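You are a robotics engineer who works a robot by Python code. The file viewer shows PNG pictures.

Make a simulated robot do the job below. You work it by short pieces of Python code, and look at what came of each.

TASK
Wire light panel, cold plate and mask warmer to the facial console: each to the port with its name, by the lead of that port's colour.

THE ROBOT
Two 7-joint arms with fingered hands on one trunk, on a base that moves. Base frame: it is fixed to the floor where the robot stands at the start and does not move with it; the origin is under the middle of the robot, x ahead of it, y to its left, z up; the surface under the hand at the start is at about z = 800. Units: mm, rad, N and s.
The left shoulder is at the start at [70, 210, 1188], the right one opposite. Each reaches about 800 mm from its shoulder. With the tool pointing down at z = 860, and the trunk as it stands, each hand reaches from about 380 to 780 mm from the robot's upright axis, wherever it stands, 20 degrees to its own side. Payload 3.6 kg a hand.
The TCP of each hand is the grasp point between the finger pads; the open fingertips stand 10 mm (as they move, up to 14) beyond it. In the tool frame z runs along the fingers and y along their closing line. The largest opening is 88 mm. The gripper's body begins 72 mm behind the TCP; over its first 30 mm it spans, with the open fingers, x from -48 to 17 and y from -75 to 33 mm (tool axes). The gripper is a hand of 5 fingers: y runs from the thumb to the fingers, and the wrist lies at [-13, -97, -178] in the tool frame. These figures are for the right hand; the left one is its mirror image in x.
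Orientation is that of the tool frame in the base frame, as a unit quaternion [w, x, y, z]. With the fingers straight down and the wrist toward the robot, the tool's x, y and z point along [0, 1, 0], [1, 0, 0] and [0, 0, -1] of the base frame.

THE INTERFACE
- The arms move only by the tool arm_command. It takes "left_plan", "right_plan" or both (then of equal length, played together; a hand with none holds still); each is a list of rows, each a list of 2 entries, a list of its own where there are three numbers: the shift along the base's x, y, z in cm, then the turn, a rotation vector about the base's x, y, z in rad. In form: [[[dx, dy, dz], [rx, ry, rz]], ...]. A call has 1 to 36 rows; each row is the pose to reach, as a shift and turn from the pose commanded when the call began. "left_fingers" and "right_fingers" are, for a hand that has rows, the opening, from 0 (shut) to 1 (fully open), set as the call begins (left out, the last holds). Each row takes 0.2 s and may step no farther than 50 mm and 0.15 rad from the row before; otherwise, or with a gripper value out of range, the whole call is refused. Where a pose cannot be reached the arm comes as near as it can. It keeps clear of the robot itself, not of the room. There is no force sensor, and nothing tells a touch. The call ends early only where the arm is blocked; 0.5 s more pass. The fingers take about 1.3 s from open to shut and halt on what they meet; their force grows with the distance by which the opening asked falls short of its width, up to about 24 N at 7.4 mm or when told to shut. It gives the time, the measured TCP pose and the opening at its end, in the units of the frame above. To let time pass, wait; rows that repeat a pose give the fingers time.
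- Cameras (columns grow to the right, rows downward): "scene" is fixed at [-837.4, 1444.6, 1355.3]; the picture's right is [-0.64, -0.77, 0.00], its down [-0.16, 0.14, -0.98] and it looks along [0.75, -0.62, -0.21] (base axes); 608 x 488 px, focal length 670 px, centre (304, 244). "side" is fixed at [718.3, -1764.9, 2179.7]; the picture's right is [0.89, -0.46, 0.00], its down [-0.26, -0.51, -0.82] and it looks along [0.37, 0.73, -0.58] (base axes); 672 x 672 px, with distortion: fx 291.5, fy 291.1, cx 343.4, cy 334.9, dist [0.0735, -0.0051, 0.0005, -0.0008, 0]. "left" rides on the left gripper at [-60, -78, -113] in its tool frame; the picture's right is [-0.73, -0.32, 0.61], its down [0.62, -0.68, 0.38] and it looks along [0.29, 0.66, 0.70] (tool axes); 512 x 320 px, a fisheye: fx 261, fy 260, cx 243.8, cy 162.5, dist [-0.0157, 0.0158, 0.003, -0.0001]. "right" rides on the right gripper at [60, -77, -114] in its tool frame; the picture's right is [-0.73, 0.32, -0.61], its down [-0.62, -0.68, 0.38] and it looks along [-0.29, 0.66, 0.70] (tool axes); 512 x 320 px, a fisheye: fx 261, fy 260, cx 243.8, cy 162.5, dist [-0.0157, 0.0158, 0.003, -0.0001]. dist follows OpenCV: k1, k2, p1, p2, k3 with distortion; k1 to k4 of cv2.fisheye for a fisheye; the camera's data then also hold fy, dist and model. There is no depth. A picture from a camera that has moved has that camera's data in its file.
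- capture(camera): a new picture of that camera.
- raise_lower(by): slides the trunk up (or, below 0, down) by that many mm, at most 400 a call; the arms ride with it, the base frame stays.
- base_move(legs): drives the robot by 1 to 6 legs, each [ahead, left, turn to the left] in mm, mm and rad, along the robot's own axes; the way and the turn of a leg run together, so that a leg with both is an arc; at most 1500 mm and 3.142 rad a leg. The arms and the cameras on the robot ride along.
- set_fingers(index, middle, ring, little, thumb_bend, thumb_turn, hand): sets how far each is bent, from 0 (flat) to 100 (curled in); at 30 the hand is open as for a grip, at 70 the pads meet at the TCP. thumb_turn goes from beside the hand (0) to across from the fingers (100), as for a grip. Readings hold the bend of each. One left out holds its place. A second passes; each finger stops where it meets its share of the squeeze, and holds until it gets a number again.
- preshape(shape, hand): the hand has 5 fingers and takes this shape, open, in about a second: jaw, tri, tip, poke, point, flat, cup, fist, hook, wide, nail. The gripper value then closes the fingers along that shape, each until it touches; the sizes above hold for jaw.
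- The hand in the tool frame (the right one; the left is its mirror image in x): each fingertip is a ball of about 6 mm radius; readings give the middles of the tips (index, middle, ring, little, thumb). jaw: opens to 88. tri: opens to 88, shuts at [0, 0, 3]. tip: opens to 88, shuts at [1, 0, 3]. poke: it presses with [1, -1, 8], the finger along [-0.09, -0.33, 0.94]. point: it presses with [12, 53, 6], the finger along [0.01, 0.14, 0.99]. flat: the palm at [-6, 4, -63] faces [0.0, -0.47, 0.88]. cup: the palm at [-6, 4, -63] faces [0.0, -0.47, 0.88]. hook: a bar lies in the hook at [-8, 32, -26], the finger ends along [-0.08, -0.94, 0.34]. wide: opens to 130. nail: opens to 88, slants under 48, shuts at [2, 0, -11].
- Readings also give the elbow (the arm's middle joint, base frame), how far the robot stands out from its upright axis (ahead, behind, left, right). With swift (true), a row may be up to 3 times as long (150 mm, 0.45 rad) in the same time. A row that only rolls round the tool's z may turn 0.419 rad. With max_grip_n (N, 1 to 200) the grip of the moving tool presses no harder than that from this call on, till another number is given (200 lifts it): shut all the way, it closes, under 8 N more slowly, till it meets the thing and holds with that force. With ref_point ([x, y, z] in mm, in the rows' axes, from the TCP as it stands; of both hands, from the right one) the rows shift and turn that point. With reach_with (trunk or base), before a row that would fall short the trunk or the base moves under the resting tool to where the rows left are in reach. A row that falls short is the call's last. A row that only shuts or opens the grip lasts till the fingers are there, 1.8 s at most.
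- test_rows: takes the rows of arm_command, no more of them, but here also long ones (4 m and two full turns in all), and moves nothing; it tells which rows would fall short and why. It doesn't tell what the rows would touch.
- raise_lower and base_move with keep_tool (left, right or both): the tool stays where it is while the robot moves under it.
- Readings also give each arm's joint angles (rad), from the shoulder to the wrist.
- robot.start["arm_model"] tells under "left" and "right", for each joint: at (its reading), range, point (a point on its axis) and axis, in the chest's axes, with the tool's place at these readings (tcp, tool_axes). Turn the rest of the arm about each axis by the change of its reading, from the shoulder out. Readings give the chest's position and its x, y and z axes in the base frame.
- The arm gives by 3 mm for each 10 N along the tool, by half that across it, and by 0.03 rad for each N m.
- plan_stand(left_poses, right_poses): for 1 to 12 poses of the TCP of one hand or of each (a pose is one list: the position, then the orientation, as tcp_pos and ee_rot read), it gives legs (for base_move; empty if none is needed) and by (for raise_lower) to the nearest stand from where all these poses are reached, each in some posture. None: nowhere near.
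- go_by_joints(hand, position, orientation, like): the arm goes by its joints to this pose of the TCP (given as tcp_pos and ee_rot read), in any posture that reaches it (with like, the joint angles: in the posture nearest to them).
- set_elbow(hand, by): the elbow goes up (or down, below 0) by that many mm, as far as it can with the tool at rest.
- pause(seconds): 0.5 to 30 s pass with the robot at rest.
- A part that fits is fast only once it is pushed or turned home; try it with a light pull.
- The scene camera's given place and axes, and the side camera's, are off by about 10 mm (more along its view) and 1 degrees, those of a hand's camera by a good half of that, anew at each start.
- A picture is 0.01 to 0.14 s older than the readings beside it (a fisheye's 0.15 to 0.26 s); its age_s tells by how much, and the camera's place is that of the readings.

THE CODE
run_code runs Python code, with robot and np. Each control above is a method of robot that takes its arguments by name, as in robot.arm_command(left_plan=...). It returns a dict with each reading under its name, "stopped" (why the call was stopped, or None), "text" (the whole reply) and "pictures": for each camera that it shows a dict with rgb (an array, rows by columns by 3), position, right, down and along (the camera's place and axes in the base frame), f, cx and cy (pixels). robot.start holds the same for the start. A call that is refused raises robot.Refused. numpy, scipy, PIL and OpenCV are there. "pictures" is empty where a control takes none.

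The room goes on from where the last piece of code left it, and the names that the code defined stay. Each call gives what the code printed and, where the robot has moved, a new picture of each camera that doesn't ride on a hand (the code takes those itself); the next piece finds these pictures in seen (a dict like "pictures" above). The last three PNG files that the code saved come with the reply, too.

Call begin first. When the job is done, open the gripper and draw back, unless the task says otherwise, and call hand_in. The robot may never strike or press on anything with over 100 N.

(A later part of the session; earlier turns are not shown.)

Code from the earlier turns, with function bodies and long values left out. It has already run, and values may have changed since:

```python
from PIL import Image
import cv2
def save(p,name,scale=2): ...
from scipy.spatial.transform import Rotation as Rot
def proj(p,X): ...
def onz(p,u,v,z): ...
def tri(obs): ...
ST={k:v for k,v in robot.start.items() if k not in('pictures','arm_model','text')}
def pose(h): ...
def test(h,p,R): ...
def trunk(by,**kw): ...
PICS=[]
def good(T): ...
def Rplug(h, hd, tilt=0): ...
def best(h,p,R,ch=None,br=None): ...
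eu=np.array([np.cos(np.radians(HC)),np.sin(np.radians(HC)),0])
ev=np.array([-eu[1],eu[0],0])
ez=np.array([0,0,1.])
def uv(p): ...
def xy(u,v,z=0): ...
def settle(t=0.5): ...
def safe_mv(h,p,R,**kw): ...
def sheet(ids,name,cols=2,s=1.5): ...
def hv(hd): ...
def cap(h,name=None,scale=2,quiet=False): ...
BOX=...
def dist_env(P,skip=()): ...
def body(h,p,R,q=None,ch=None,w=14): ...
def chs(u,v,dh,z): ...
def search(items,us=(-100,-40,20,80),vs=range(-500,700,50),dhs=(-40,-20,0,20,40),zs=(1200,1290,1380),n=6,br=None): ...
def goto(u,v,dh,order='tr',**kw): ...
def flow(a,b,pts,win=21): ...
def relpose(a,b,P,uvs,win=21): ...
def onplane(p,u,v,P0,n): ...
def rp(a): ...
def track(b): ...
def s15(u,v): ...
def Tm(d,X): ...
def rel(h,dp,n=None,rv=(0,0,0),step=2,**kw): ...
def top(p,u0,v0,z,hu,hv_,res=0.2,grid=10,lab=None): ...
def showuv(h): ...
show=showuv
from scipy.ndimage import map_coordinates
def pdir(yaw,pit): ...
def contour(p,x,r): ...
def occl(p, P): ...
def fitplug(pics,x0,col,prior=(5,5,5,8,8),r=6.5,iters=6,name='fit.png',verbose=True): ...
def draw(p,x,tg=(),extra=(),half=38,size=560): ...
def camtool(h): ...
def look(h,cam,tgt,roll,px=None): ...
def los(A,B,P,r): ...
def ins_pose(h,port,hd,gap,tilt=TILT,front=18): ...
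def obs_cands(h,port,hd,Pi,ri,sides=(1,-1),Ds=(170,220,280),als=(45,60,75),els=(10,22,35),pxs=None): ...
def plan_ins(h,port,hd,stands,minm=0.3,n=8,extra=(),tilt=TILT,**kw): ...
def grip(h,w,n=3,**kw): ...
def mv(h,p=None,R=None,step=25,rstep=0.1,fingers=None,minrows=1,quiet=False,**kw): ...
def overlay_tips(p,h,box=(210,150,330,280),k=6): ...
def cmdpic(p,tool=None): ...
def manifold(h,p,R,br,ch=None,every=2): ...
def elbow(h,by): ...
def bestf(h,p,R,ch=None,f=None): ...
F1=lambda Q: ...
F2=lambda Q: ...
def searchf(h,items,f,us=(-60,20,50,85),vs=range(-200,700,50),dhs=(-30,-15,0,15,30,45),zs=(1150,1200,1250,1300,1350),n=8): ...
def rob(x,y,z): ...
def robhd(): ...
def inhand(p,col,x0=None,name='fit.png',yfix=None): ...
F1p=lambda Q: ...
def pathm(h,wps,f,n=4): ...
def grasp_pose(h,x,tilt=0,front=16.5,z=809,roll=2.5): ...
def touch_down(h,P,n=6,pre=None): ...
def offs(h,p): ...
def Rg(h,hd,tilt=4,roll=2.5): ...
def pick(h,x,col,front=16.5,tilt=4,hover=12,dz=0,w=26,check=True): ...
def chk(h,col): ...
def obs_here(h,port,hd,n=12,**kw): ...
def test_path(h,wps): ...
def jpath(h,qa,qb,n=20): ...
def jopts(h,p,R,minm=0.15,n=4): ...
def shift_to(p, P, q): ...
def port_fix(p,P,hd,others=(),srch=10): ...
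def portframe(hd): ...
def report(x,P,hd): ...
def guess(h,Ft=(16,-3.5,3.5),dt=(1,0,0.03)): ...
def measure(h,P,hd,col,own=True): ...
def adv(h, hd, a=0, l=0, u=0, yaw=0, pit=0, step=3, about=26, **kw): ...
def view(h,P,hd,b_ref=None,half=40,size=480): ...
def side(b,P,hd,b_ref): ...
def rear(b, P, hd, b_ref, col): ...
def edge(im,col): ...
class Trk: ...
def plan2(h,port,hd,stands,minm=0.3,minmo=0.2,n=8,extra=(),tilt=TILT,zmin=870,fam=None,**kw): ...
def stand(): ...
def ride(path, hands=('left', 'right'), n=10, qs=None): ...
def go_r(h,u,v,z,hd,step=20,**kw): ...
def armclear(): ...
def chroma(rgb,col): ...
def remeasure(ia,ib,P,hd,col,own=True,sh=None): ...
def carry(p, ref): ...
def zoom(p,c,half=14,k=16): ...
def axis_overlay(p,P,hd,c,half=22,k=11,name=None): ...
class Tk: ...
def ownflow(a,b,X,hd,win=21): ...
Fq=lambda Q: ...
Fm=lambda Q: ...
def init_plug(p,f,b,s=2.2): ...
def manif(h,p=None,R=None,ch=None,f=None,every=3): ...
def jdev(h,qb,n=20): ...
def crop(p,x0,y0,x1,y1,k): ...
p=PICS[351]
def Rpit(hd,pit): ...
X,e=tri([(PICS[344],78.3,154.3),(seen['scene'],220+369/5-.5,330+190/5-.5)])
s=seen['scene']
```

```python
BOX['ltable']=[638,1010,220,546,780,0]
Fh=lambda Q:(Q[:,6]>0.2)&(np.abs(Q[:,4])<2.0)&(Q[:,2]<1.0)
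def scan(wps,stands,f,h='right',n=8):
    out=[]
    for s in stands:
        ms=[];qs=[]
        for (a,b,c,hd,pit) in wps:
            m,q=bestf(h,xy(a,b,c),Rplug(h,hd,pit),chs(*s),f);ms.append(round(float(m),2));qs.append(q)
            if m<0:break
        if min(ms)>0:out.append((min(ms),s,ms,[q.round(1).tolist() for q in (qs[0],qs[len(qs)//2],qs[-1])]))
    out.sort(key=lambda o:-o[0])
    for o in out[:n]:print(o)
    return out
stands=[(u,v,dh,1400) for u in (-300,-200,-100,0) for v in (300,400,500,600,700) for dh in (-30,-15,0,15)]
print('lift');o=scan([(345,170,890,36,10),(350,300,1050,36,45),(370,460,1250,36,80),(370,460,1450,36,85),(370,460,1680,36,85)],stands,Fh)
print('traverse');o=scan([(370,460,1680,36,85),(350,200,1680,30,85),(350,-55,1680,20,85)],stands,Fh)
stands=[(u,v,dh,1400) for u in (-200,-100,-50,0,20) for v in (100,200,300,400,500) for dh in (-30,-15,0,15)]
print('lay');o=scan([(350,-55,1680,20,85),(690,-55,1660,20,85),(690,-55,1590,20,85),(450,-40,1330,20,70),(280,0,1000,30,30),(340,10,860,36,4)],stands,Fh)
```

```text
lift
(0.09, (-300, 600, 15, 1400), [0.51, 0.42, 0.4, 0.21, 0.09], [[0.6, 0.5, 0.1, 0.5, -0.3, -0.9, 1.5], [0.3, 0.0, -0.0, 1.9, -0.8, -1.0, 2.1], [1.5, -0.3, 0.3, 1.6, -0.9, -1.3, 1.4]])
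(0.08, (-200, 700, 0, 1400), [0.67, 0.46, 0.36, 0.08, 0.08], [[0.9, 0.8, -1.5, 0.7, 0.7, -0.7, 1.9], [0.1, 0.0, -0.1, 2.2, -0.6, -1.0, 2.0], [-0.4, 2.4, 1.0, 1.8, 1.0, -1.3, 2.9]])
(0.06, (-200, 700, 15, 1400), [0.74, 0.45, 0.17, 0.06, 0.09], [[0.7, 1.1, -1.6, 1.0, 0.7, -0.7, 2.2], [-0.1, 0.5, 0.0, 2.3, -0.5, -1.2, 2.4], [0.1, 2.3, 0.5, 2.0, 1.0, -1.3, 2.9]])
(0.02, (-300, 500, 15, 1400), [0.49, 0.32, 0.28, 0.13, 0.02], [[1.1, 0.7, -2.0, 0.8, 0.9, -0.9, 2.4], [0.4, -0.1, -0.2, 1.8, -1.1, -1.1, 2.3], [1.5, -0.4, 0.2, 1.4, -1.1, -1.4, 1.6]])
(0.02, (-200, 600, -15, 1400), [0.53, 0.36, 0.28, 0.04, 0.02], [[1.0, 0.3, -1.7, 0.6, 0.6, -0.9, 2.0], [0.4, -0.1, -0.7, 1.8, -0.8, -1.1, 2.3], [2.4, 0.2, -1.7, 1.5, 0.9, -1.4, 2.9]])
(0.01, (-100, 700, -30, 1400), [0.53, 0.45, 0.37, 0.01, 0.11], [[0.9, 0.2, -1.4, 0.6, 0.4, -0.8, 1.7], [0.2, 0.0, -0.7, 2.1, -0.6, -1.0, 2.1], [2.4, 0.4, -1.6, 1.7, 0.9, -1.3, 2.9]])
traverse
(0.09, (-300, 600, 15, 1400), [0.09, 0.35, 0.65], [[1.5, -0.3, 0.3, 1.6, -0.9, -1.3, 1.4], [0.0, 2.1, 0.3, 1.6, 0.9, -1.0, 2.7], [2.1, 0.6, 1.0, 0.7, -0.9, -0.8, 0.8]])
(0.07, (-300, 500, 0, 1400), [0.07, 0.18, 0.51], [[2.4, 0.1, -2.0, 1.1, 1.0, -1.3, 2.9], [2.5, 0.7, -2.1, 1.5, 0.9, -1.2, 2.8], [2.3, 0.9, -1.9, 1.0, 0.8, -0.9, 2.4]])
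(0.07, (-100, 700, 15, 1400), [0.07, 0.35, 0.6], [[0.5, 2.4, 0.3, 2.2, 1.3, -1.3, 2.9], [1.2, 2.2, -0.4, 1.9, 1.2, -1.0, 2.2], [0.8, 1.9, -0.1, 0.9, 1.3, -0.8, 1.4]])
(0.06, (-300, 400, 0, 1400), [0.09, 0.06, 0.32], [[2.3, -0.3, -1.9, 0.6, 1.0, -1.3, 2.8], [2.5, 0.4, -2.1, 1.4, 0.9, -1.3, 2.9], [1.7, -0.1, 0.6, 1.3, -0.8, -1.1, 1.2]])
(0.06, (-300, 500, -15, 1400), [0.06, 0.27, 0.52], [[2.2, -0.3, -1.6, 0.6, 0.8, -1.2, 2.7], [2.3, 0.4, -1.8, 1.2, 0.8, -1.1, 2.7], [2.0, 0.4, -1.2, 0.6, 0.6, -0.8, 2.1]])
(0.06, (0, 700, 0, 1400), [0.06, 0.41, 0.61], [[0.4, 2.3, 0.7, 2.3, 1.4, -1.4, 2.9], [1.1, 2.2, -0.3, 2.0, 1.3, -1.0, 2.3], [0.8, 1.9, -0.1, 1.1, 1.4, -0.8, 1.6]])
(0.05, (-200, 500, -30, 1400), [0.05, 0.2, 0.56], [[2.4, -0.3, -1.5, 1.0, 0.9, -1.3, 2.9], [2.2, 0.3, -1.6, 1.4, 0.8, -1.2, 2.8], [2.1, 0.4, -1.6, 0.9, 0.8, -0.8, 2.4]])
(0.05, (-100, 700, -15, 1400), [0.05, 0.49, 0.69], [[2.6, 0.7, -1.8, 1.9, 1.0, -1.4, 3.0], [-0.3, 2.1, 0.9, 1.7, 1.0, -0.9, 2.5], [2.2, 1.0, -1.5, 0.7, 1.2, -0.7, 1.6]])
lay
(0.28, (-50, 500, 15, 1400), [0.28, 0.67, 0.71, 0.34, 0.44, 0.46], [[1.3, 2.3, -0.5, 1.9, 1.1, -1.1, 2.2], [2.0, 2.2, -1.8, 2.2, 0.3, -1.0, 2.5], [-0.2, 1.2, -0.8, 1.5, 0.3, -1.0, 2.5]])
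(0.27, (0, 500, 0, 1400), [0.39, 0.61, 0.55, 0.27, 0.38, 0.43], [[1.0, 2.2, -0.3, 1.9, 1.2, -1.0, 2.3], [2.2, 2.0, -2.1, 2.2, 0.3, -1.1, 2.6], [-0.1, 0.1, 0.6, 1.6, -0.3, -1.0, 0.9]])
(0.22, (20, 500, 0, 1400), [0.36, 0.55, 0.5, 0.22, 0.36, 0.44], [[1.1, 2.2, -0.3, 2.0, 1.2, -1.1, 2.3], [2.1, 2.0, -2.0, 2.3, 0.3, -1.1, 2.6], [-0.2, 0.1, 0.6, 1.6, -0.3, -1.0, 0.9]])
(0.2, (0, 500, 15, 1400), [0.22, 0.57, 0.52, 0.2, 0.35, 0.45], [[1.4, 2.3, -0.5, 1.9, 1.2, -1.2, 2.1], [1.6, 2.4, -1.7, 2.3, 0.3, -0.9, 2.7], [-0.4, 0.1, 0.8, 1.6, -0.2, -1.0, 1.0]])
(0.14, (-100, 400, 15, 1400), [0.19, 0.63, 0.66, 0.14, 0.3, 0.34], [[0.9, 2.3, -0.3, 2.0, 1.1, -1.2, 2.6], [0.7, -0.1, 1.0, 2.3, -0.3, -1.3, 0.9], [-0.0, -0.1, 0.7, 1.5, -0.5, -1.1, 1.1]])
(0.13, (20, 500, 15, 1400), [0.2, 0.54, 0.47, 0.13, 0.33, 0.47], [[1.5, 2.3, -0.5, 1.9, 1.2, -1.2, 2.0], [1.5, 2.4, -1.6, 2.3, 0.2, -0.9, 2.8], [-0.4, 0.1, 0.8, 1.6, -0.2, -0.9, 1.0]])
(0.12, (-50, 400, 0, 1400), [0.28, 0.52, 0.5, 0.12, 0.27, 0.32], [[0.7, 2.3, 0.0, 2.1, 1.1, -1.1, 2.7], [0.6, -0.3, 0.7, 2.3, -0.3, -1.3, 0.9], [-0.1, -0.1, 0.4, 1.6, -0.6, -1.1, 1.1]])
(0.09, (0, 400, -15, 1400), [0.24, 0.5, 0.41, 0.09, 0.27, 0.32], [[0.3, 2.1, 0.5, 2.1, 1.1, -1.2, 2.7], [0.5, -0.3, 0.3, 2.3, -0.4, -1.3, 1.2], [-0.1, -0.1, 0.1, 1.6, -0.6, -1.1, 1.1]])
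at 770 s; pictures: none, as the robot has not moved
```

```python
Fd=lambda Q:(Q[:,6]>0.2)&(np.abs(Q[:,4])<1.6)&(np.abs(Q[:,2]+0.3)<1.2)&(Q[:,1]<1.5)&(Q[:,5]<0)
def bestori(pos,s,f=Fd,hds=range(0,100,15),pits=(50,70,90,105,120),h='right',cap_=0.6):
    b=(-1,)
    for hd in hds:
        for pit in pits:
            m,q=bestf(h,xy(*pos),Rplug(h,hd,pit),chs(*s),f)
            if m>b[0]:b=(round(float(m),2),hd,pit,q.round(1).tolist())
    return b
for s in [(20,680,-28,1400),(-100,650,-20,1400),(-100,550,-10,1400),(-50,450,0,1400),(0,400,-10,1400)]:
    print(s)
    for pos in [(350,300,1050),(370,440,1250),(370,440,1450),(370,440,1680),(350,200,1680),(350,-55,1680),(690,-55,1640),(450,-40,1330),(280,0,1000)]:
        print('   ',pos,bestori(pos,s))
```

```text
(20, 680, -28, 1400)
    (350, 300, 1050) (0.74, 90, 50, [0.1, 0.8, -0.4, 1.8, 1.5, -0.7, 0.2])
    (370, 440, 1250) (0.41, 90, 105, [-0.1, 0.0, 0.0, 2.1, 1.6, -1.0, 0.6])
    (370, 440, 1450) (0.28, 90, 50, [1.5, 0.9, -0.9, 2.2, 1.5, -1.1, 1.6])
    (370, 440, 1680) (0.5, 90, 90, [1.6, 0.8, -0.7, 1.9, 1.6, -0.9, 1.9])
    (350, 200, 1680) (0.67, 75, 120, [1.1, 0.8, -0.0, 1.8, 1.6, -0.7, 1.7])
    (350, -55, 1680) (1.03, 30, 120, [1.3, 1.0, -0.4, 1.2, 1.0, -0.4, 1.9])
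    (690, -55, 1640) (-1,)
    (450, -40, 1330) (1.2, 30, 90, [0.8, 0.9, -0.5, 1.2, 0.8, -0.2, 1.8])
    (280, 0, 1000) (1.19, 30, 50, [0.1, 1.0, -0.4, 1.3, 0.4, -0.2, 1.8])
(-100, 650, -20, 1400)
    (350, 300, 1050) (0.92, 90, 50, [0.5, 0.9, -0.9, 1.6, 1.5, -0.4, 0.5])
    (370, 440, 1250) (0.55, 90, 90, [0.4, 0.6, -0.5, 2.0, 1.3, -0.4, 1.0])
    (370, 440, 1450) (0.51, 90, 50, [1.8, 0.9, -1.4, 2.0, 1.4, -0.9, 1.6])
    (370, 440, 1680) (0.73, 90, 90, [1.9, 0.8, -1.1, 1.7, 1.6, -0.7, 1.9])
    (350, 200, 1680) (0.87, 75, 120, [1.3, 1.0, -0.5, 1.6, 1.5, -0.4, 1.8])
    (350, -55, 1680) (1.0, 30, 120, [1.4, 0.8, -0.3, 1.1, 0.7, -0.4, 1.9])
    (690, -55, 1640) (-1,)
    (450, -40, 1330) (1.0, 30, 70, [1.4, 1.0, -1.2, 1.0, 0.8, -0.4, 2.0])
    (280, 0, 1000) (1.06, 45, 50, [0.3, 0.9, -0.5, 1.1, 1.5, -0.2, 0.6])
(-100, 550, -10, 1400)
    (350, 300, 1050) (0.78, 90, 70, [-0.1, 0.5, -0.1, 1.7, 1.5, -0.6, 0.2])
    (370, 440, 1250) (0.45, 90, 105, [0.1, 0.4, -0.5, 2.1, 1.0, -0.2, 1.2])
    (370, 440, 1450) (0.36, 90, 50, [2.0, 0.8, -1.5, 2.2, 1.2, -1.0, 2.0])
    (370, 440, 1680) (0.6, 90, 90, [2.1, 0.8, -1.2, 1.9, 1.2, -0.7, 2.4])
    (350, 200, 1680) (0.65, 90, 120, [1.0, 0.9, -0.1, 1.9, 1.5, -0.7, 1.9])
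    (350, -55, 1680) (0.91, 45, 105, [2.0, 1.4, -1.3, 1.5, 1.3, -0.5, 1.9])
    (690, -55, 1640) (-1,)
    (450, -40, 1330) (1.11, 45, 105, [0.4, 0.8, 0.1, 1.4, 1.5, -0.2, 0.9])
    (280, 0, 1000) (0.89, 60, 50, [-0.3, 0.7, 0.3, 1.4, 1.4, -0.5, 0.3])
(-50, 450, 0, 1400)
    (350, 300, 1050) (0.45, 90, 70, [-0.5, 0.2, 0.1, 2.1, 1.2, -0.6, 0.3])
    (370, 440, 1250) (0.27, 45, 90, [-0.2, -0.0, -0.9, 2.2, -1.4, -1.1, 2.5])
    (370, 440, 1450) (0.21, 45, 120, [0.3, -0.2, -0.9, 2.3, -1.5, -1.1, 2.5])
    (370, 440, 1680) (0.26, 90, 70, [2.4, 0.7, -1.4, 1.9, 1.5, -1.2, 2.3])
    (350, 200, 1680) (0.33, 75, 90, [2.2, 1.4, -1.1, 2.2, 1.4, -1.1, 2.3])
    (350, -55, 1680) (0.59, 60, 120, [0.3, 1.2, 0.9, 1.9, 1.2, -0.8, 2.0])
    (690, -55, 1640) (0.81, 30, 105, [1.5, 0.5, -0.2, 0.8, -0.1, -0.6, 2.0])
    (450, -40, 1330) (0.68, 60, 105, [-0.1, 0.6, 0.7, 1.8, 1.6, -0.5, 0.9])
    (280, 0, 1000) (0.57, 60, 50, [-0.6, 0.2, 0.7, 1.9, 1.2, -0.7, 0.3])
(0, 400, -10, 1400)
    (350, 300, 1050) (0.42, 45, 70, [-0.6, 0.1, -0.6, 2.1, -1.4, -0.7, 2.6])
    (370, 440, 1250) (0.3, 75, 105, [-0.4, -0.1, -0.8, 2.2, -1.1, -0.2, 2.4])
    (370, 440, 1450) (0.2, 60, 120, [0.4, -0.2, -1.2, 2.3, -1.2, -1.2, 2.6])
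    (370, 440, 1680) (0.37, 90, 70, [2.5, 0.5, -1.4, 1.9, 1.5, -1.0, 2.5])
    (350, 200, 1680) (0.35, 90, 90, [1.8, 1.1, -0.7, 2.2, 1.6, -1.0, 2.2])
    (350, -55, 1680) (0.54, 75, 120, [0.5, 1.2, 0.5, 2.0, 1.6, -0.7, 1.9])
    (690, -55, 1640) (0.87, 60, 120, [1.4, 0.5, -0.5, 0.9, 1.2, -0.2, 1.5])
    (450, -40, 1330) (0.57, 75, 70, [-0.1, 1.1, 0.4, 1.9, 1.6, -0.7, 1.0])
    (280, 0, 1000) (0.47, 60, 50, [-0.7, 0.2, 0.5, 2.0, 1.0, -0.6, 0.4])
at 770 s; pictures: none, as the robot has not moved
```

```python
s=seen['side'];print('chair',uv(onz(s,46,513,30)),uv(onz(s,20,545,30)))
goto(-80,660,-22,keep_tool='right');trunk(1395-ST['chest position'][2],keep_tool='right');show('right');show('left')
def go_o(u,v,z,hd,pit,step=12,rstep=0.06,h='right'):
    if not safe_mv(h,xy(u,v,z),Rplug(h,hd,pit),step=step,rstep=rstep):raise RuntimeError('reach')
    if ST[h+'_width']<4.5:raise RuntimeError('grip')
wps=[(340,220,1030,55,25),(350,340,1140,72,48),(372,450,1250,82,70),(378,462,1400,82,80),(378,462,1680,80,100)]
print(test_path('right',[(xy(*w[:3]),Rplug('right',*w[3:])) for w in wps]))
for w in wps:print(w,bestf('right',xy(*w[:3]),Rplug('right',*w[3:]),None,Fd))
go_o(*wps[0]);p=chk('right','blue');l=cap('left',quiet=True)
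sheet([p['id'],l['id']],'s.png',cols=2,s=1.5)
```

```text
chair [-501.3  230.    30. ] [-630.2  116.4   30. ]
base None [-318.8, 587.8, -0.008]
 at uv [-81.2 663.7] dh -21.95836623610466
trunk None [-315.7, 587.6, 1392.2]
right uv [342.5 171.9 889.4] cmd None w 6.0 q [0.92, 0.64, -1.62, 1.18, 0.37, -1.0, 1.94]
left uv [ 243.3  657.5 1109.3] cmd None w 13.0 q [-0.03, 0.98, -1.4, 2.28, -1.82, -1.22, 1.51]
every row is in reach
(340, 220, 1030, 55, 25) (np.float64(0.48952571407428147), array([ 0.9,  1. , -1.4,  1.8,  0.4, -0.9,  1.9]))
(350, 340, 1140, 72, 48) (np.float64(0.4117189442409992), array([ 1. ,  1.1, -1.4,  2.1,  0.4, -0.6,  2.1]))
(372, 450, 1250, 82, 70) (np.float64(0.32332620787420074), array([ 1. ,  1. , -1.3,  2.2,  0.3, -0.5,  2.3]))
(378, 462, 1400, 82, 80) (np.float64(0.27813736392329913), array([ 0.8,  0.6, -0.5,  2.2,  0.8, -1. ,  1.8]))
(378, 462, 1680, 80, 100) (np.float64(0.5707533647084162), array([ 1.7,  0.7, -0.9,  1.9,  1. , -0.8,  2.4]))
right uv [ 341.1  217.9 1033.4] cmd [ 340.  220. 1030.] w 0.1 q [1.0, 1.02, -1.52, 1.8, 0.37, -0.89, 2.01]
Traceback (most recent call last):
  File "code157", line 9, in <module>
    go_o(*wps[0]);p=chk('right','blue');l=cap('left',quiet=True)
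    ~~~~^^^^^^^^^
  File "code157", line 5, in go_o
    if ST[h+'_width']<4.5:raise RuntimeError('grip')
                          ^^^^^^^^^^^^^^^^^^^^^^^^^^
RuntimeError: grip
at 783 s; pictures: scene, side
```

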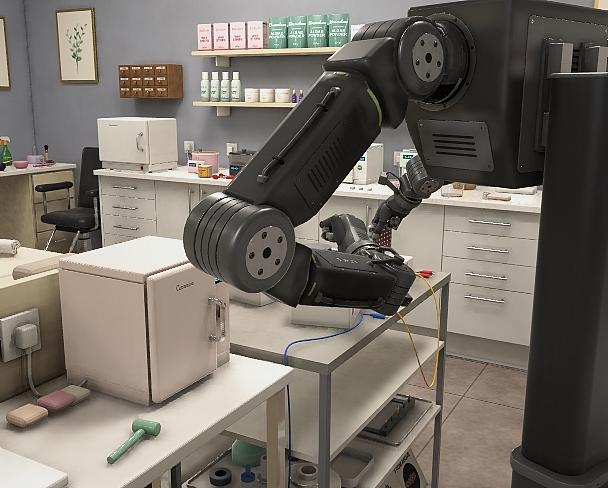

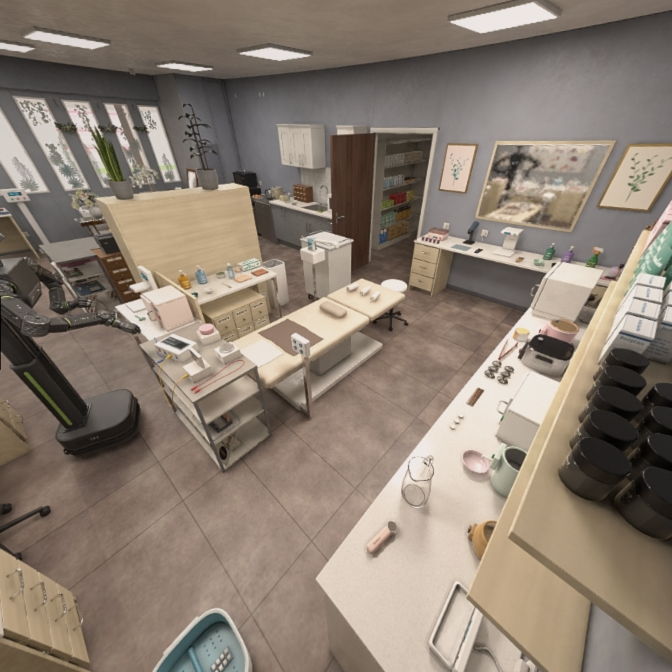

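```python
Image.fromarray(crop(seen['scene'],260,280,440,400,6)).save('a.png')
r=cap('right','r.png',2.2);l=cap('left','l.png',2.2)
```

```text
pic 352 right [ 176.1  380.6 1153.9]
pic 353 left [-156.8  691.2 1060.3]
at 785 s; pictures: a.png, r.png, l.png
```

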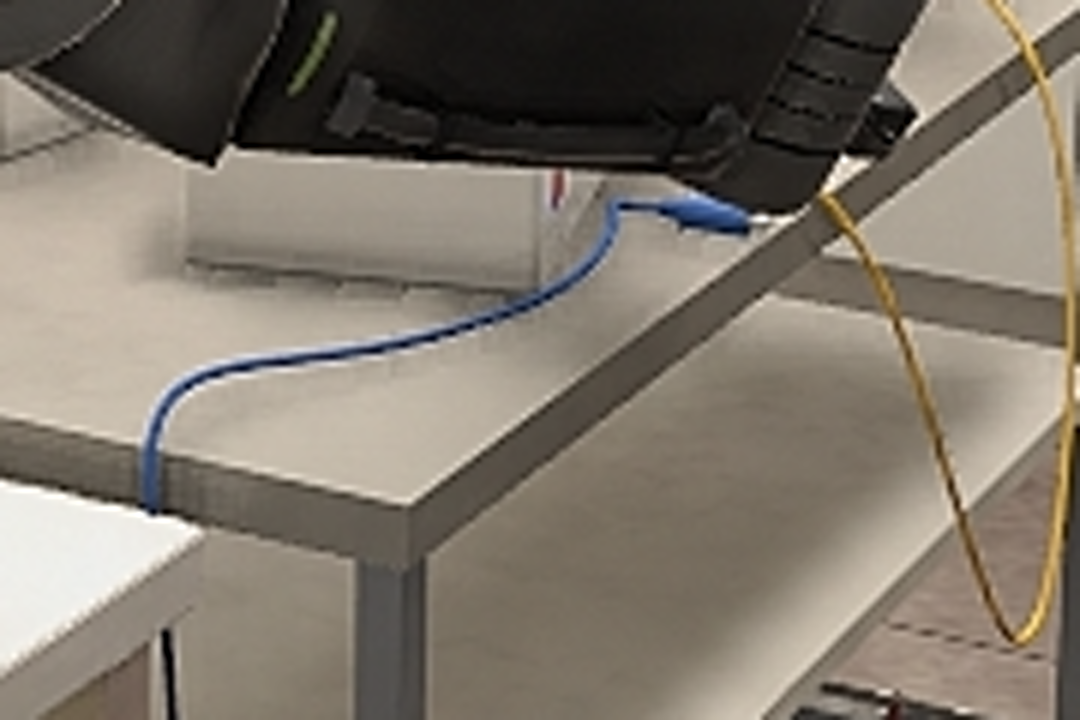

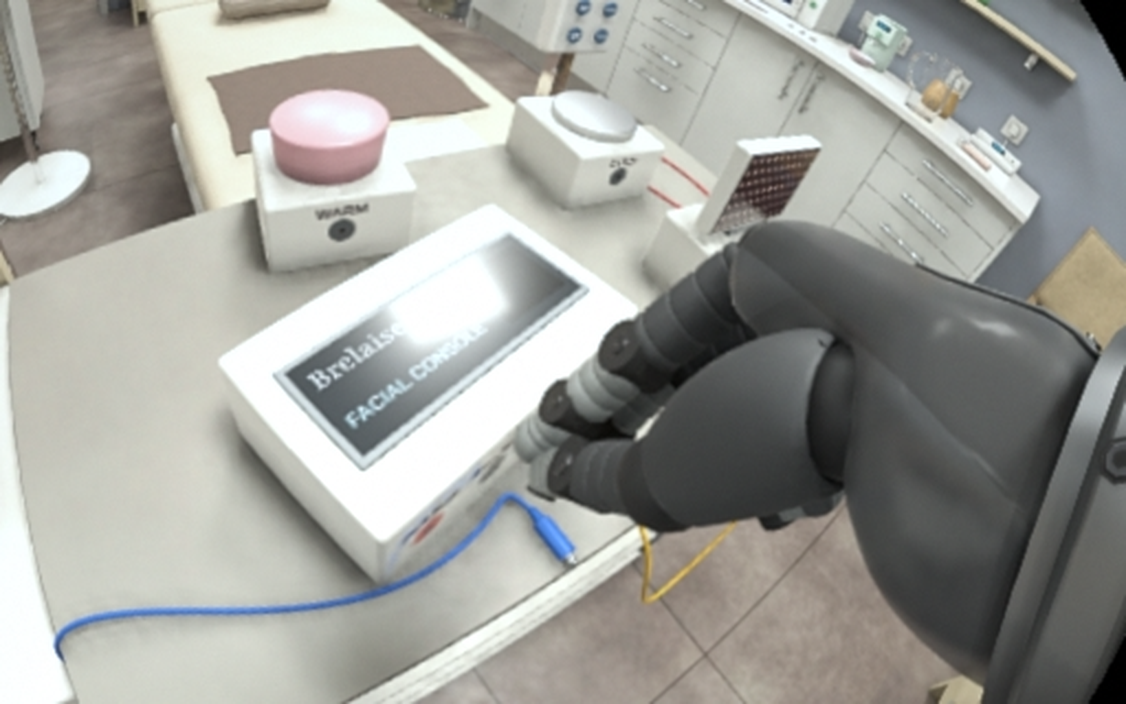

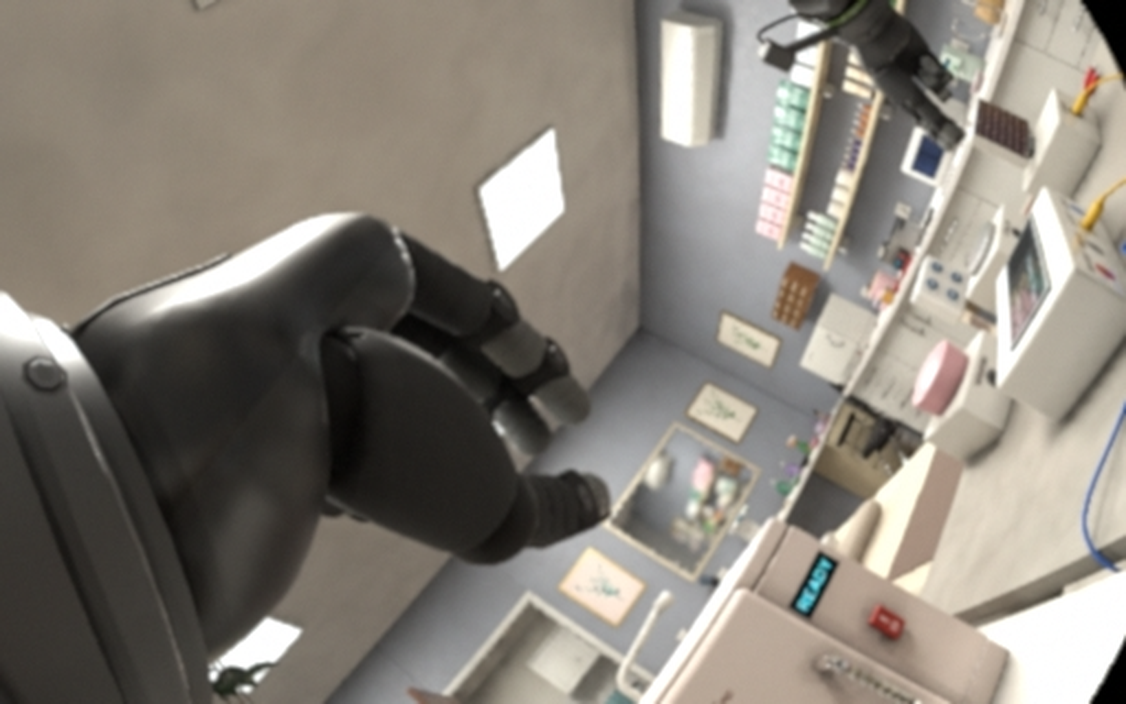

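```python
p=PICS[352]
xB1=fitplug([p],init_plug(p,(568,555),(543,520)),'blue',prior=(8,8,.01,10,.01),name=None)
pts=[(525,505),(508,497),(480,530),(420,573),(340,602),(220,610),(110,616),(70,627),(58,645)]
C=np.array([onz(p,a/2.2,b/2.2,804) for a,b in pts]);print(np.array([uv(c) for c in C]).round(),np.linalg.norm(np.diff(C,axis=0),axis=1).sum())
grip('right',25)
trunk(1320-ST['chest position'][2])
Rc=Rplug('right',111.5,0)
print(test_path('right',[(xy(400,350,960),Rplug('right',90,8)),(xy(440,400,900),Rc),(xy(445,428,812),Rc)]))
manif('right',xy(445,428,812),Rc,f=Fm,every=3)
show('right');armclear()
```

```text
plug F uv [341.6 125.4 806.5] yaw 203.3 pitch -0.0 r 6.60 n [37] rms 0.09
[[386. 127. 804.]
 [397. 134. 804.]
 [386. 165. 804.]
 [381. 214. 804.]
 [388. 268. 804.]
 [417. 337. 804.]
 [442. 408. 804.]
 [446. 438. 804.]
 [439. 450. 804.]] 343.97576231350774
grip 24.6 [59.0, 59.0, 95.0, 96.0, 59.0, 100.0] [8.0, 18.7, 3.9] [-7.0, 19.5, 4.0] [0.2, -18.7, 2.7]
trunk None [-315.5, 588.0, 1317.6]
every row is in reach
[0.4, -0.27, -0.05, 1.01, -0.06, -0.81, -0.27] m 0.14 [  68.  465. 1057.]
[0.43, -0.12, -0.33, 1.01, 0.06, -0.81, -0.06] m 0.28 [  63.  428. 1053.]
[0.49, 0.01, -0.6, 1.01, 0.18, -0.79, 0.16] m 0.41 [  65.  391. 1059.]
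[0.59, 0.12, -0.88, 1.01, 0.3, -0.75, 0.38] m 0.52 [  74.  358. 1073.]
[0.72, 0.2, -1.18, 1.01, 0.41, -0.7, 0.6] m 0.60 [  88.  332. 1095.]
[0.87, 0.23, -1.49, 1.01, 0.5, -0.63, 0.82] m 0.63 [ 107.  315. 1122.]
[1.02, 0.22, -1.8, 1.01, 0.58, -0.55, 1.06] m 0.62 [ 129.  309. 1152.]
[1.16, 0.16, -2.11, 1.01, 0.62, -0.46, 1.33] m 0.46 [ 151.  315. 1181.]
[1.27, 0.07, -2.4, 1.01, 0.6, -0.37, 1.65] m 0.17 [ 171.  332. 1207.]
right uv [340.4 217.3 957.4] cmd None w 24.6 q [1.01, 1.02, -1.52, 1.81, 0.37, -0.9, 2.01]
  arm-arm 310 left [(254.0, 'handle', 8), (272.0, 'cabinet', 8)] right [(78.0, 'console', 0), (145.0, 'table', 8)]
at 790 s; pictures: scene, side
```

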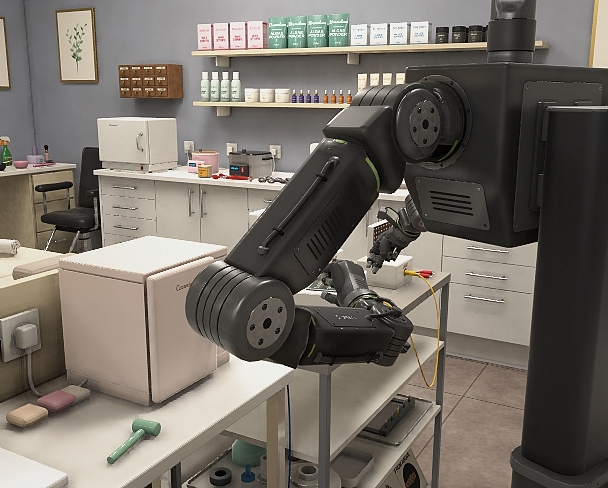

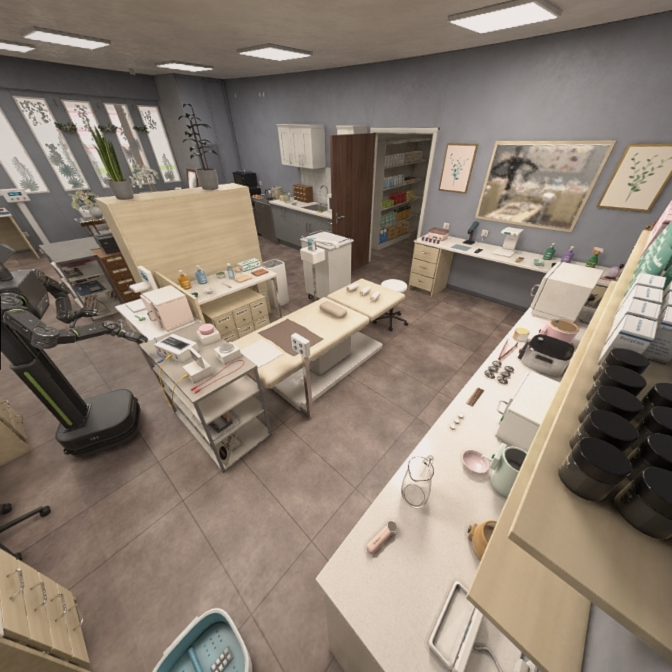

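```python
def aim(h,cams,tgt,pxs=None,minm=0.2,go=True,minc=40,step=20):
    p0,R0=pose(h);o='left' if h=='right' else 'right';PB,rB=body(o,*pose(o),np.array(ST[o+'_joint angles']));C=[]
    pxs=pxs or ([(340,80),(400,110),(150,60)] if h=='left' else [(150,80),(90,110)])
    for cam in cams:
        for roll in range(0,360,15):
            for px in pxs:
                p,R=look(h,cam,tgt,roll,px);ang=np.linalg.norm(Rot.from_matrix(R@R0.T).as_rotvec())
                if ang>1.3:continue
                m,q=best(h,p,R)
                if m<minm:continue
                P_,r_=body(h,p,R,q)
                c=min((np.linalg.norm(P_[:,None]-PB[None],axis=2)-r_[:,None]-rB[None]).min(),min((v-r_).min() for v in dist_env(P_).values()))
                if c>minc:C.append((ang-min(m,0.5),p,R,c,m))
    C.sort(key=lambda c:c[0])
    for s,p,R,c,m in C[:6]:
        if test(h,p,R).startswith('every'):
            print('aim',uv(p),'clear %d m %.2f'%(c,m))
            if go:mv(h,p,R,step=step)
            return p,R
    print('no aim',len(C))
go_o(400,350,960,90,8,step=20,rstep=0.08)
go_o(455,385,880,111.5,0,step=15,rstep=0.08);settle();a1=cap('right')
aim('left',[xy(170,680,950),xy(200,700,930),xy(150,720,980)],xy(440,430,800),minc=70);armclear()
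settle();l=cap('left')
go_o(400,400,860,111.5,0,step=15,rstep=0.08);settle();a2=cap('right')
sheet([a1['id'],a2['id'],l['id']],'s.png',cols=1,s=2)
```

```text
right uv [400.6 352.  958.7] cmd [400. 350. 960.] w 24.6 q [1.22, 0.68, -1.69, 1.7, 0.6, -0.93, 1.42]
right uv [455.5 385.5 875.9] cmd [455. 385. 880.] w 24.6 q [1.19, 0.36, -1.84, 1.2, 0.74, -0.58, 1.0]
pic 354 right [186.6 553.4 983. ]
aim [343.9 659.9 935.4] clear 139 m 0.45
left uv [344.9 659.3 937.1] cmd [343.9 659.9 935.4] w 13.0 q [0.11, 0.94, -1.24, 2.07, -1.31, -0.98, 1.45]
  arm-arm 166 left [(138.0, 'handle', 8), (158.0, 'ltable', 12)] right [(66.0, 'table', 12), (74.0, 'console', 23)]
pic 355 left [-70.5 722.4 931.2]
right uv [399.4 401.6 857.5] cmd [400. 400. 860.] w 24.6 q [1.09, 0.48, -1.8, 1.44, 0.48, -0.7, 1.17]
pic 356 right [129.2 547.  963.5]
at 800 s; pictures: scene, side, s.png
```

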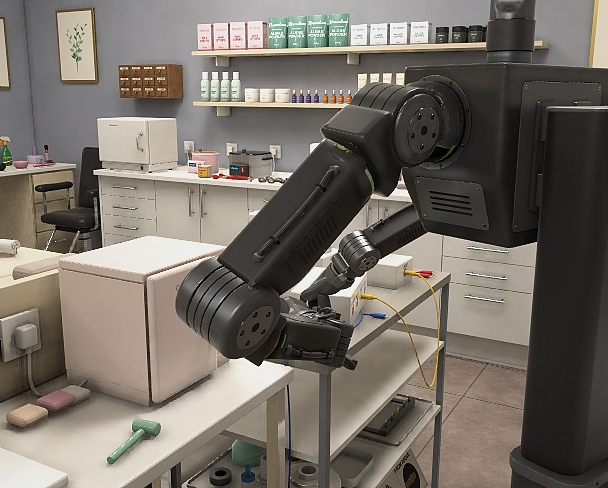

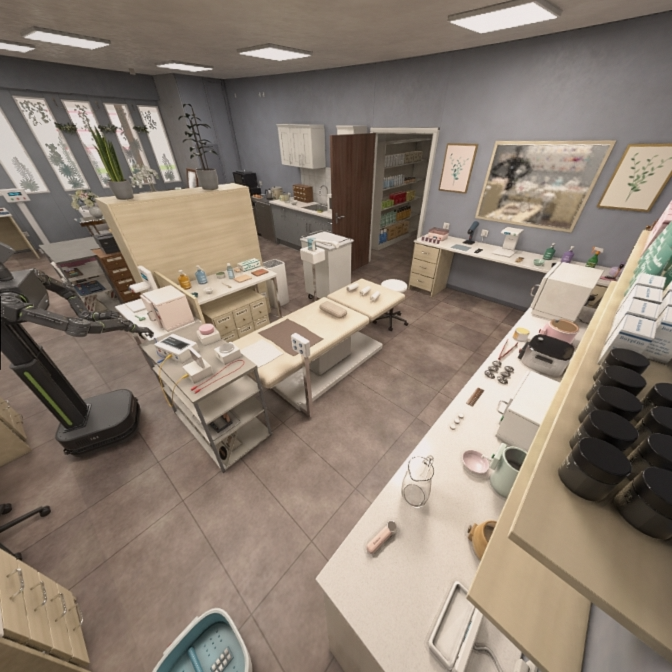

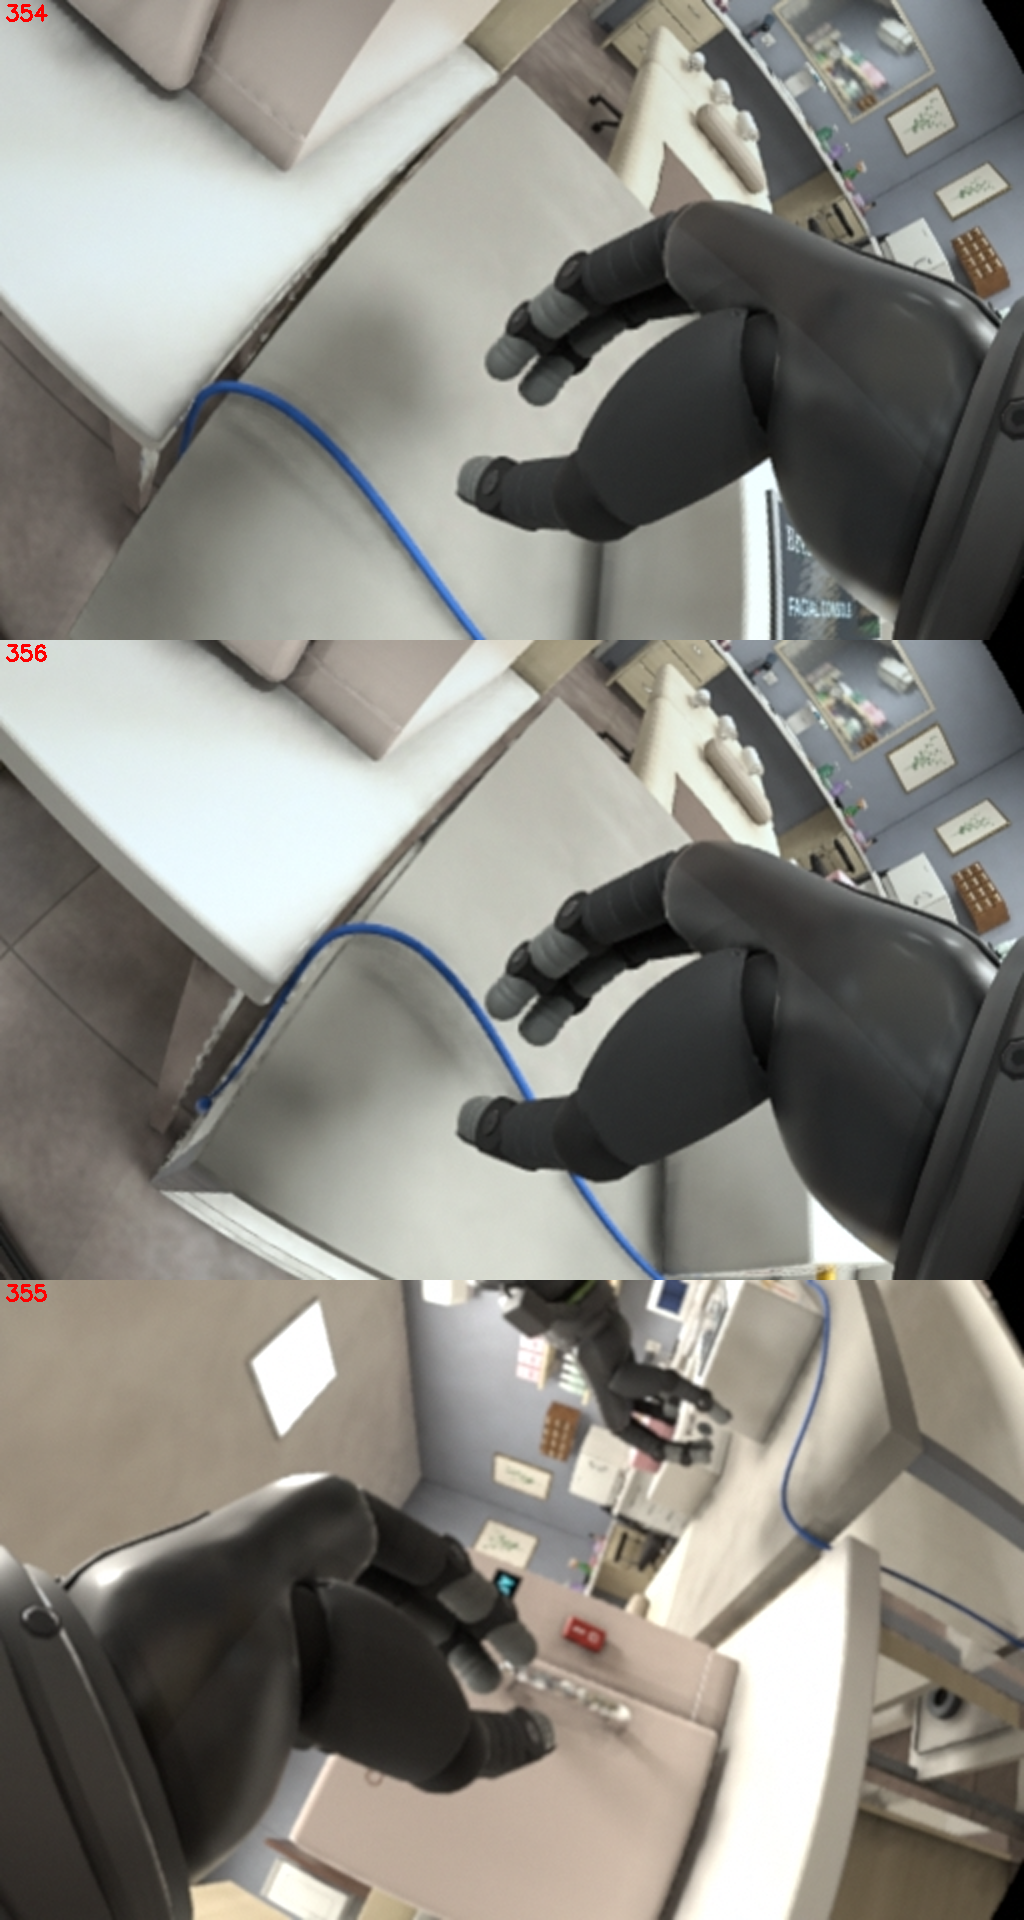

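```python
def curve(pics,col,vs,ur,zr,axis='v',res=0.5):
    CH=[cv2.GaussianBlur(chroma(p['rgb'],col),(0,0),1.5) for p in pics];CH=[c/max(np.percentile(c,99.9),1e-6) for c in CH];out=[]
    U,Z=np.meshgrid(np.arange(*ur,res),np.arange(*zr,res))
    for v in vs:
        P_=(U[...,None]*eu+v*ev if axis=='v' else U[...,None]*ev+v*eu)+Z[...,None]*ez;S=0
        for p,c in zip(pics,CH):
            q=proj(p,P_.reshape(-1,3));S=S+np.log(np.maximum(map_coordinates(c,[q[:,1],q[:,0]],order=1),0.02))
        i=np.argmax(S);out.append((v,U.ravel()[i],Z.ravel()[i],round(float(np.exp(S[i]/len(pics))),2)))
    return np.array(out)
for ps in ([354,356],[354,355],[354,355,356]):
    print(ps);print(curve([PICS[i] for i in ps],'blue',range(360,456,10),(390,470),(798,850)))
X,e=tri([(PICS[356],203/2,(1104-640)/2),(seen['scene'],289,470)]);print(uv(X),e)
print([uv(onz(PICS[356],203/2,(1104-640)/2,z)) for z in (450,400,350)])
```

```text
[354, 356]
[[360.  427.5 809.    1.1]
 [370.  430.5 812.    1.1]
 [380.  434.5 813.    1.1]
 [390.  437.5 814.5   1. ]
 [400.  439.5 816.5   1. ]
 [410.  443.  815.5   0.9]
 [420.  444.5 816.    0.9]
 [430.  445.  815.5   0.9]
 [440.  445.  812.5   1. ]
 [450.  443.5 805.5   1. ]]
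[354, 355]
[[360.  428.  808.5   0.7]
 [370.  431.5 810.5   0.7]
 [380.  435.  812.    0.7]
 [390.  437.5 814.    0.6]
 [400.  440.5 814.5   0.5]
 [410.  443.  816.    0.5]
 [420.  444.  816.5   0.5]
 [430.  446.5 813.    0.6]
 [440.  451.5 798.    0.7]
 [450.  446.  798.    0.9]]
[354, 355, 356]
[[360.  427.5 809.    0.8]
 [370.  431.5 810.5   0.8]
 [380.  435.  812.    0.8]
 [390.  438.  814.    0.7]
 [400.  441.  814.5   0.6]
 [410.  443.  815.5   0.6]
 [420.  444.  816.5   0.6]
 [430.  446.5 813.    0.7]
 [440.  447.  808.5   0.8]
 [450.  446.5 798.    0.9]]
[428.  461.2 532.2] [18.1 18.1]
[array([428.2, 452.6, 450. ]), array([438.7, 451.7, 400. ]), array([449.2, 450.8, 350. ])]
at 800 s; pictures: none, as the robot has not moved
```

```python
go_o(442.5,410,850,101,0,step=10)
go_o(442.5,410,826,101,0,step=5);settle();a1=cap('right')
go_o(442.5,410,814,101,0,step=3);settle();a2=cap('right');l=cap('left')
sheet([a1['id'],a2['id']],'s.png',cols=2,s=1.5)
Image.fromarray(zoom(l,proj(l,xy(443,410,815)),half=40,k=8)).save('z.png')
```

```text
right uv [442.2 411.  848.1] cmd [442.5 410.  850. ] w 24.6 q [1.06, 0.31, -1.75, 1.21, 0.5, -0.76, 1.27]
right uv [443.1 411.3 824. ] cmd [442.5 410.  826. ] w 24.6 q [1.01, 0.27, -1.75, 1.1, 0.47, -0.7, 1.26]
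pic 357 right [171.4 588.2 930.1]
right uv [442.6 409.4 812.3] cmd [442.5 410.  814. ] w 24.6 q [0.99, 0.25, -1.75, 1.05, 0.46, -0.66, 1.26]
pic 358 right [173.2 587.5 917.6]
pic 359 left [-70.6 722.6 931.2]
at 805 s; pictures: scene, side, s.png, z.png
```

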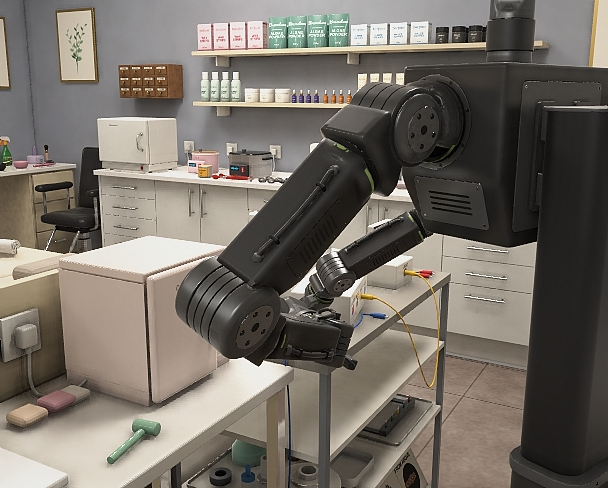

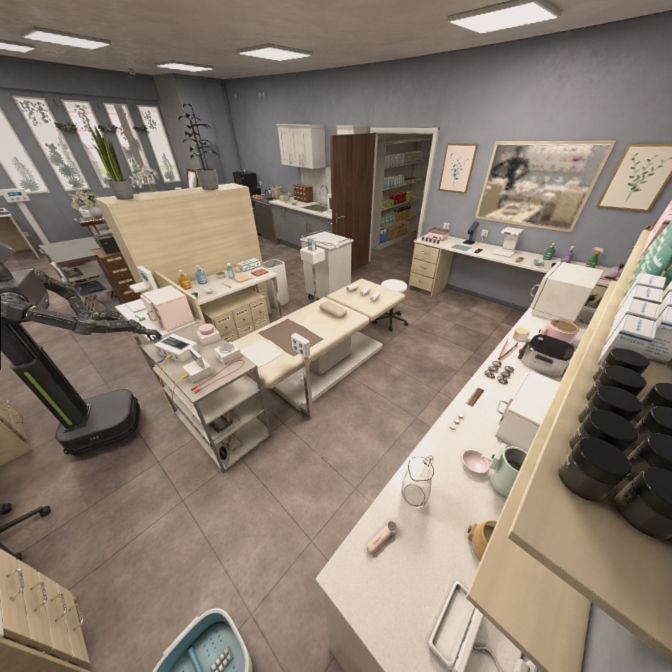

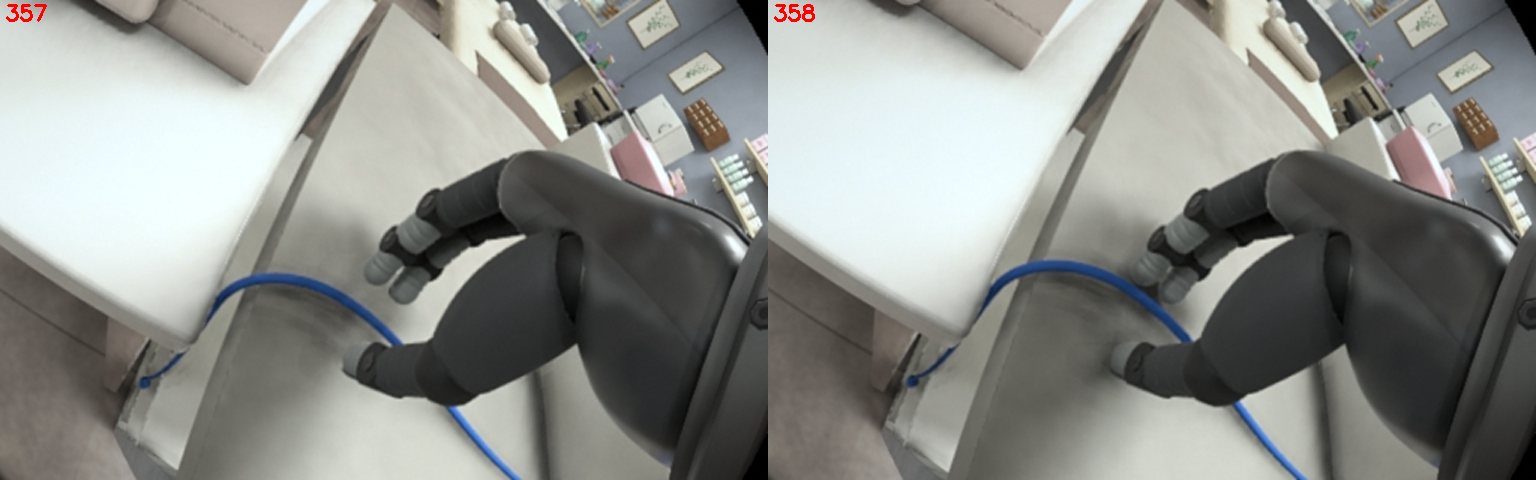

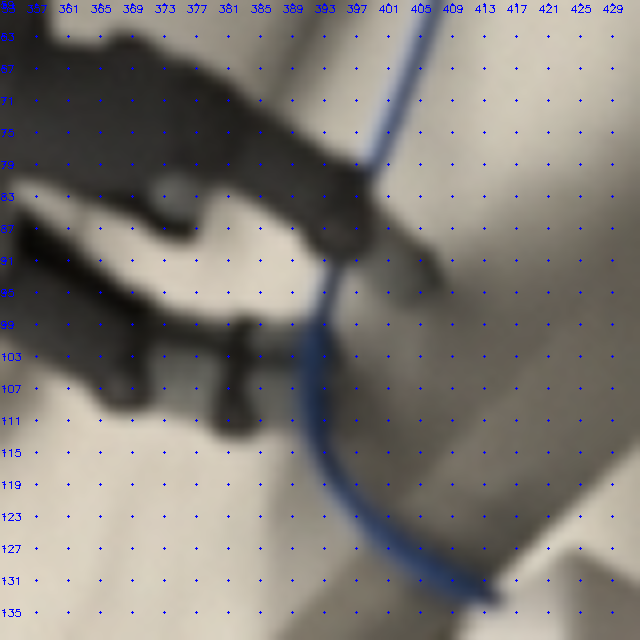

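```python
grip('right',0,n=8,max_grip_n=16);settle();a1=cap('right')
go_o_=lambda *a,**k:None
def go_c(u,v,z,hd,pit=0,step=10,rstep=0.06,roll=0):
    R=Rot.from_rotvec(-hv(hd)*np.radians(roll)).as_matrix()@Rplug('right',hd,pit)
    if not safe_mv('right',xy(u,v,z),R,step=step,rstep=rstep):raise RuntimeError('reach')
go_c(436,414,845,101,step=5);settle();a2=cap('right');l=cap('left')
sheet([a1['id'],a2['id']],'s.png',cols=2,s=1.5);save(l,'l.png',2)
print(ST['right_fingertips'])
```

```text
grip 0.0 [71.0, 73.0, 100.0, 100.0, 70.0, 100.0] [9.3, 0.7, 2.6] [-8.2, -3.2, 1.9] [0.6, -2.0, 1.8]
pic 360 right [173.2 587.7 917.6]
right uv [435.1 415.7 844.4] cmd [436. 414. 845.] w 0.0 q [1.05, 0.32, -1.76, 1.23, 0.46, -0.77, 1.3]
pic 361 right [162.7 589.3 950.7]
pic 362 left [-70.6 722.5 931.2]
[[9.3, 0.7, 2.6], [-8.2, -3.2, 1.9], [-20.6, -4.5, -54.2], [-31.0, -5.9, -59.3], [0.6, -2.0, 1.8]]
at 811 s; pictures: scene, side, s.png, l.png
```

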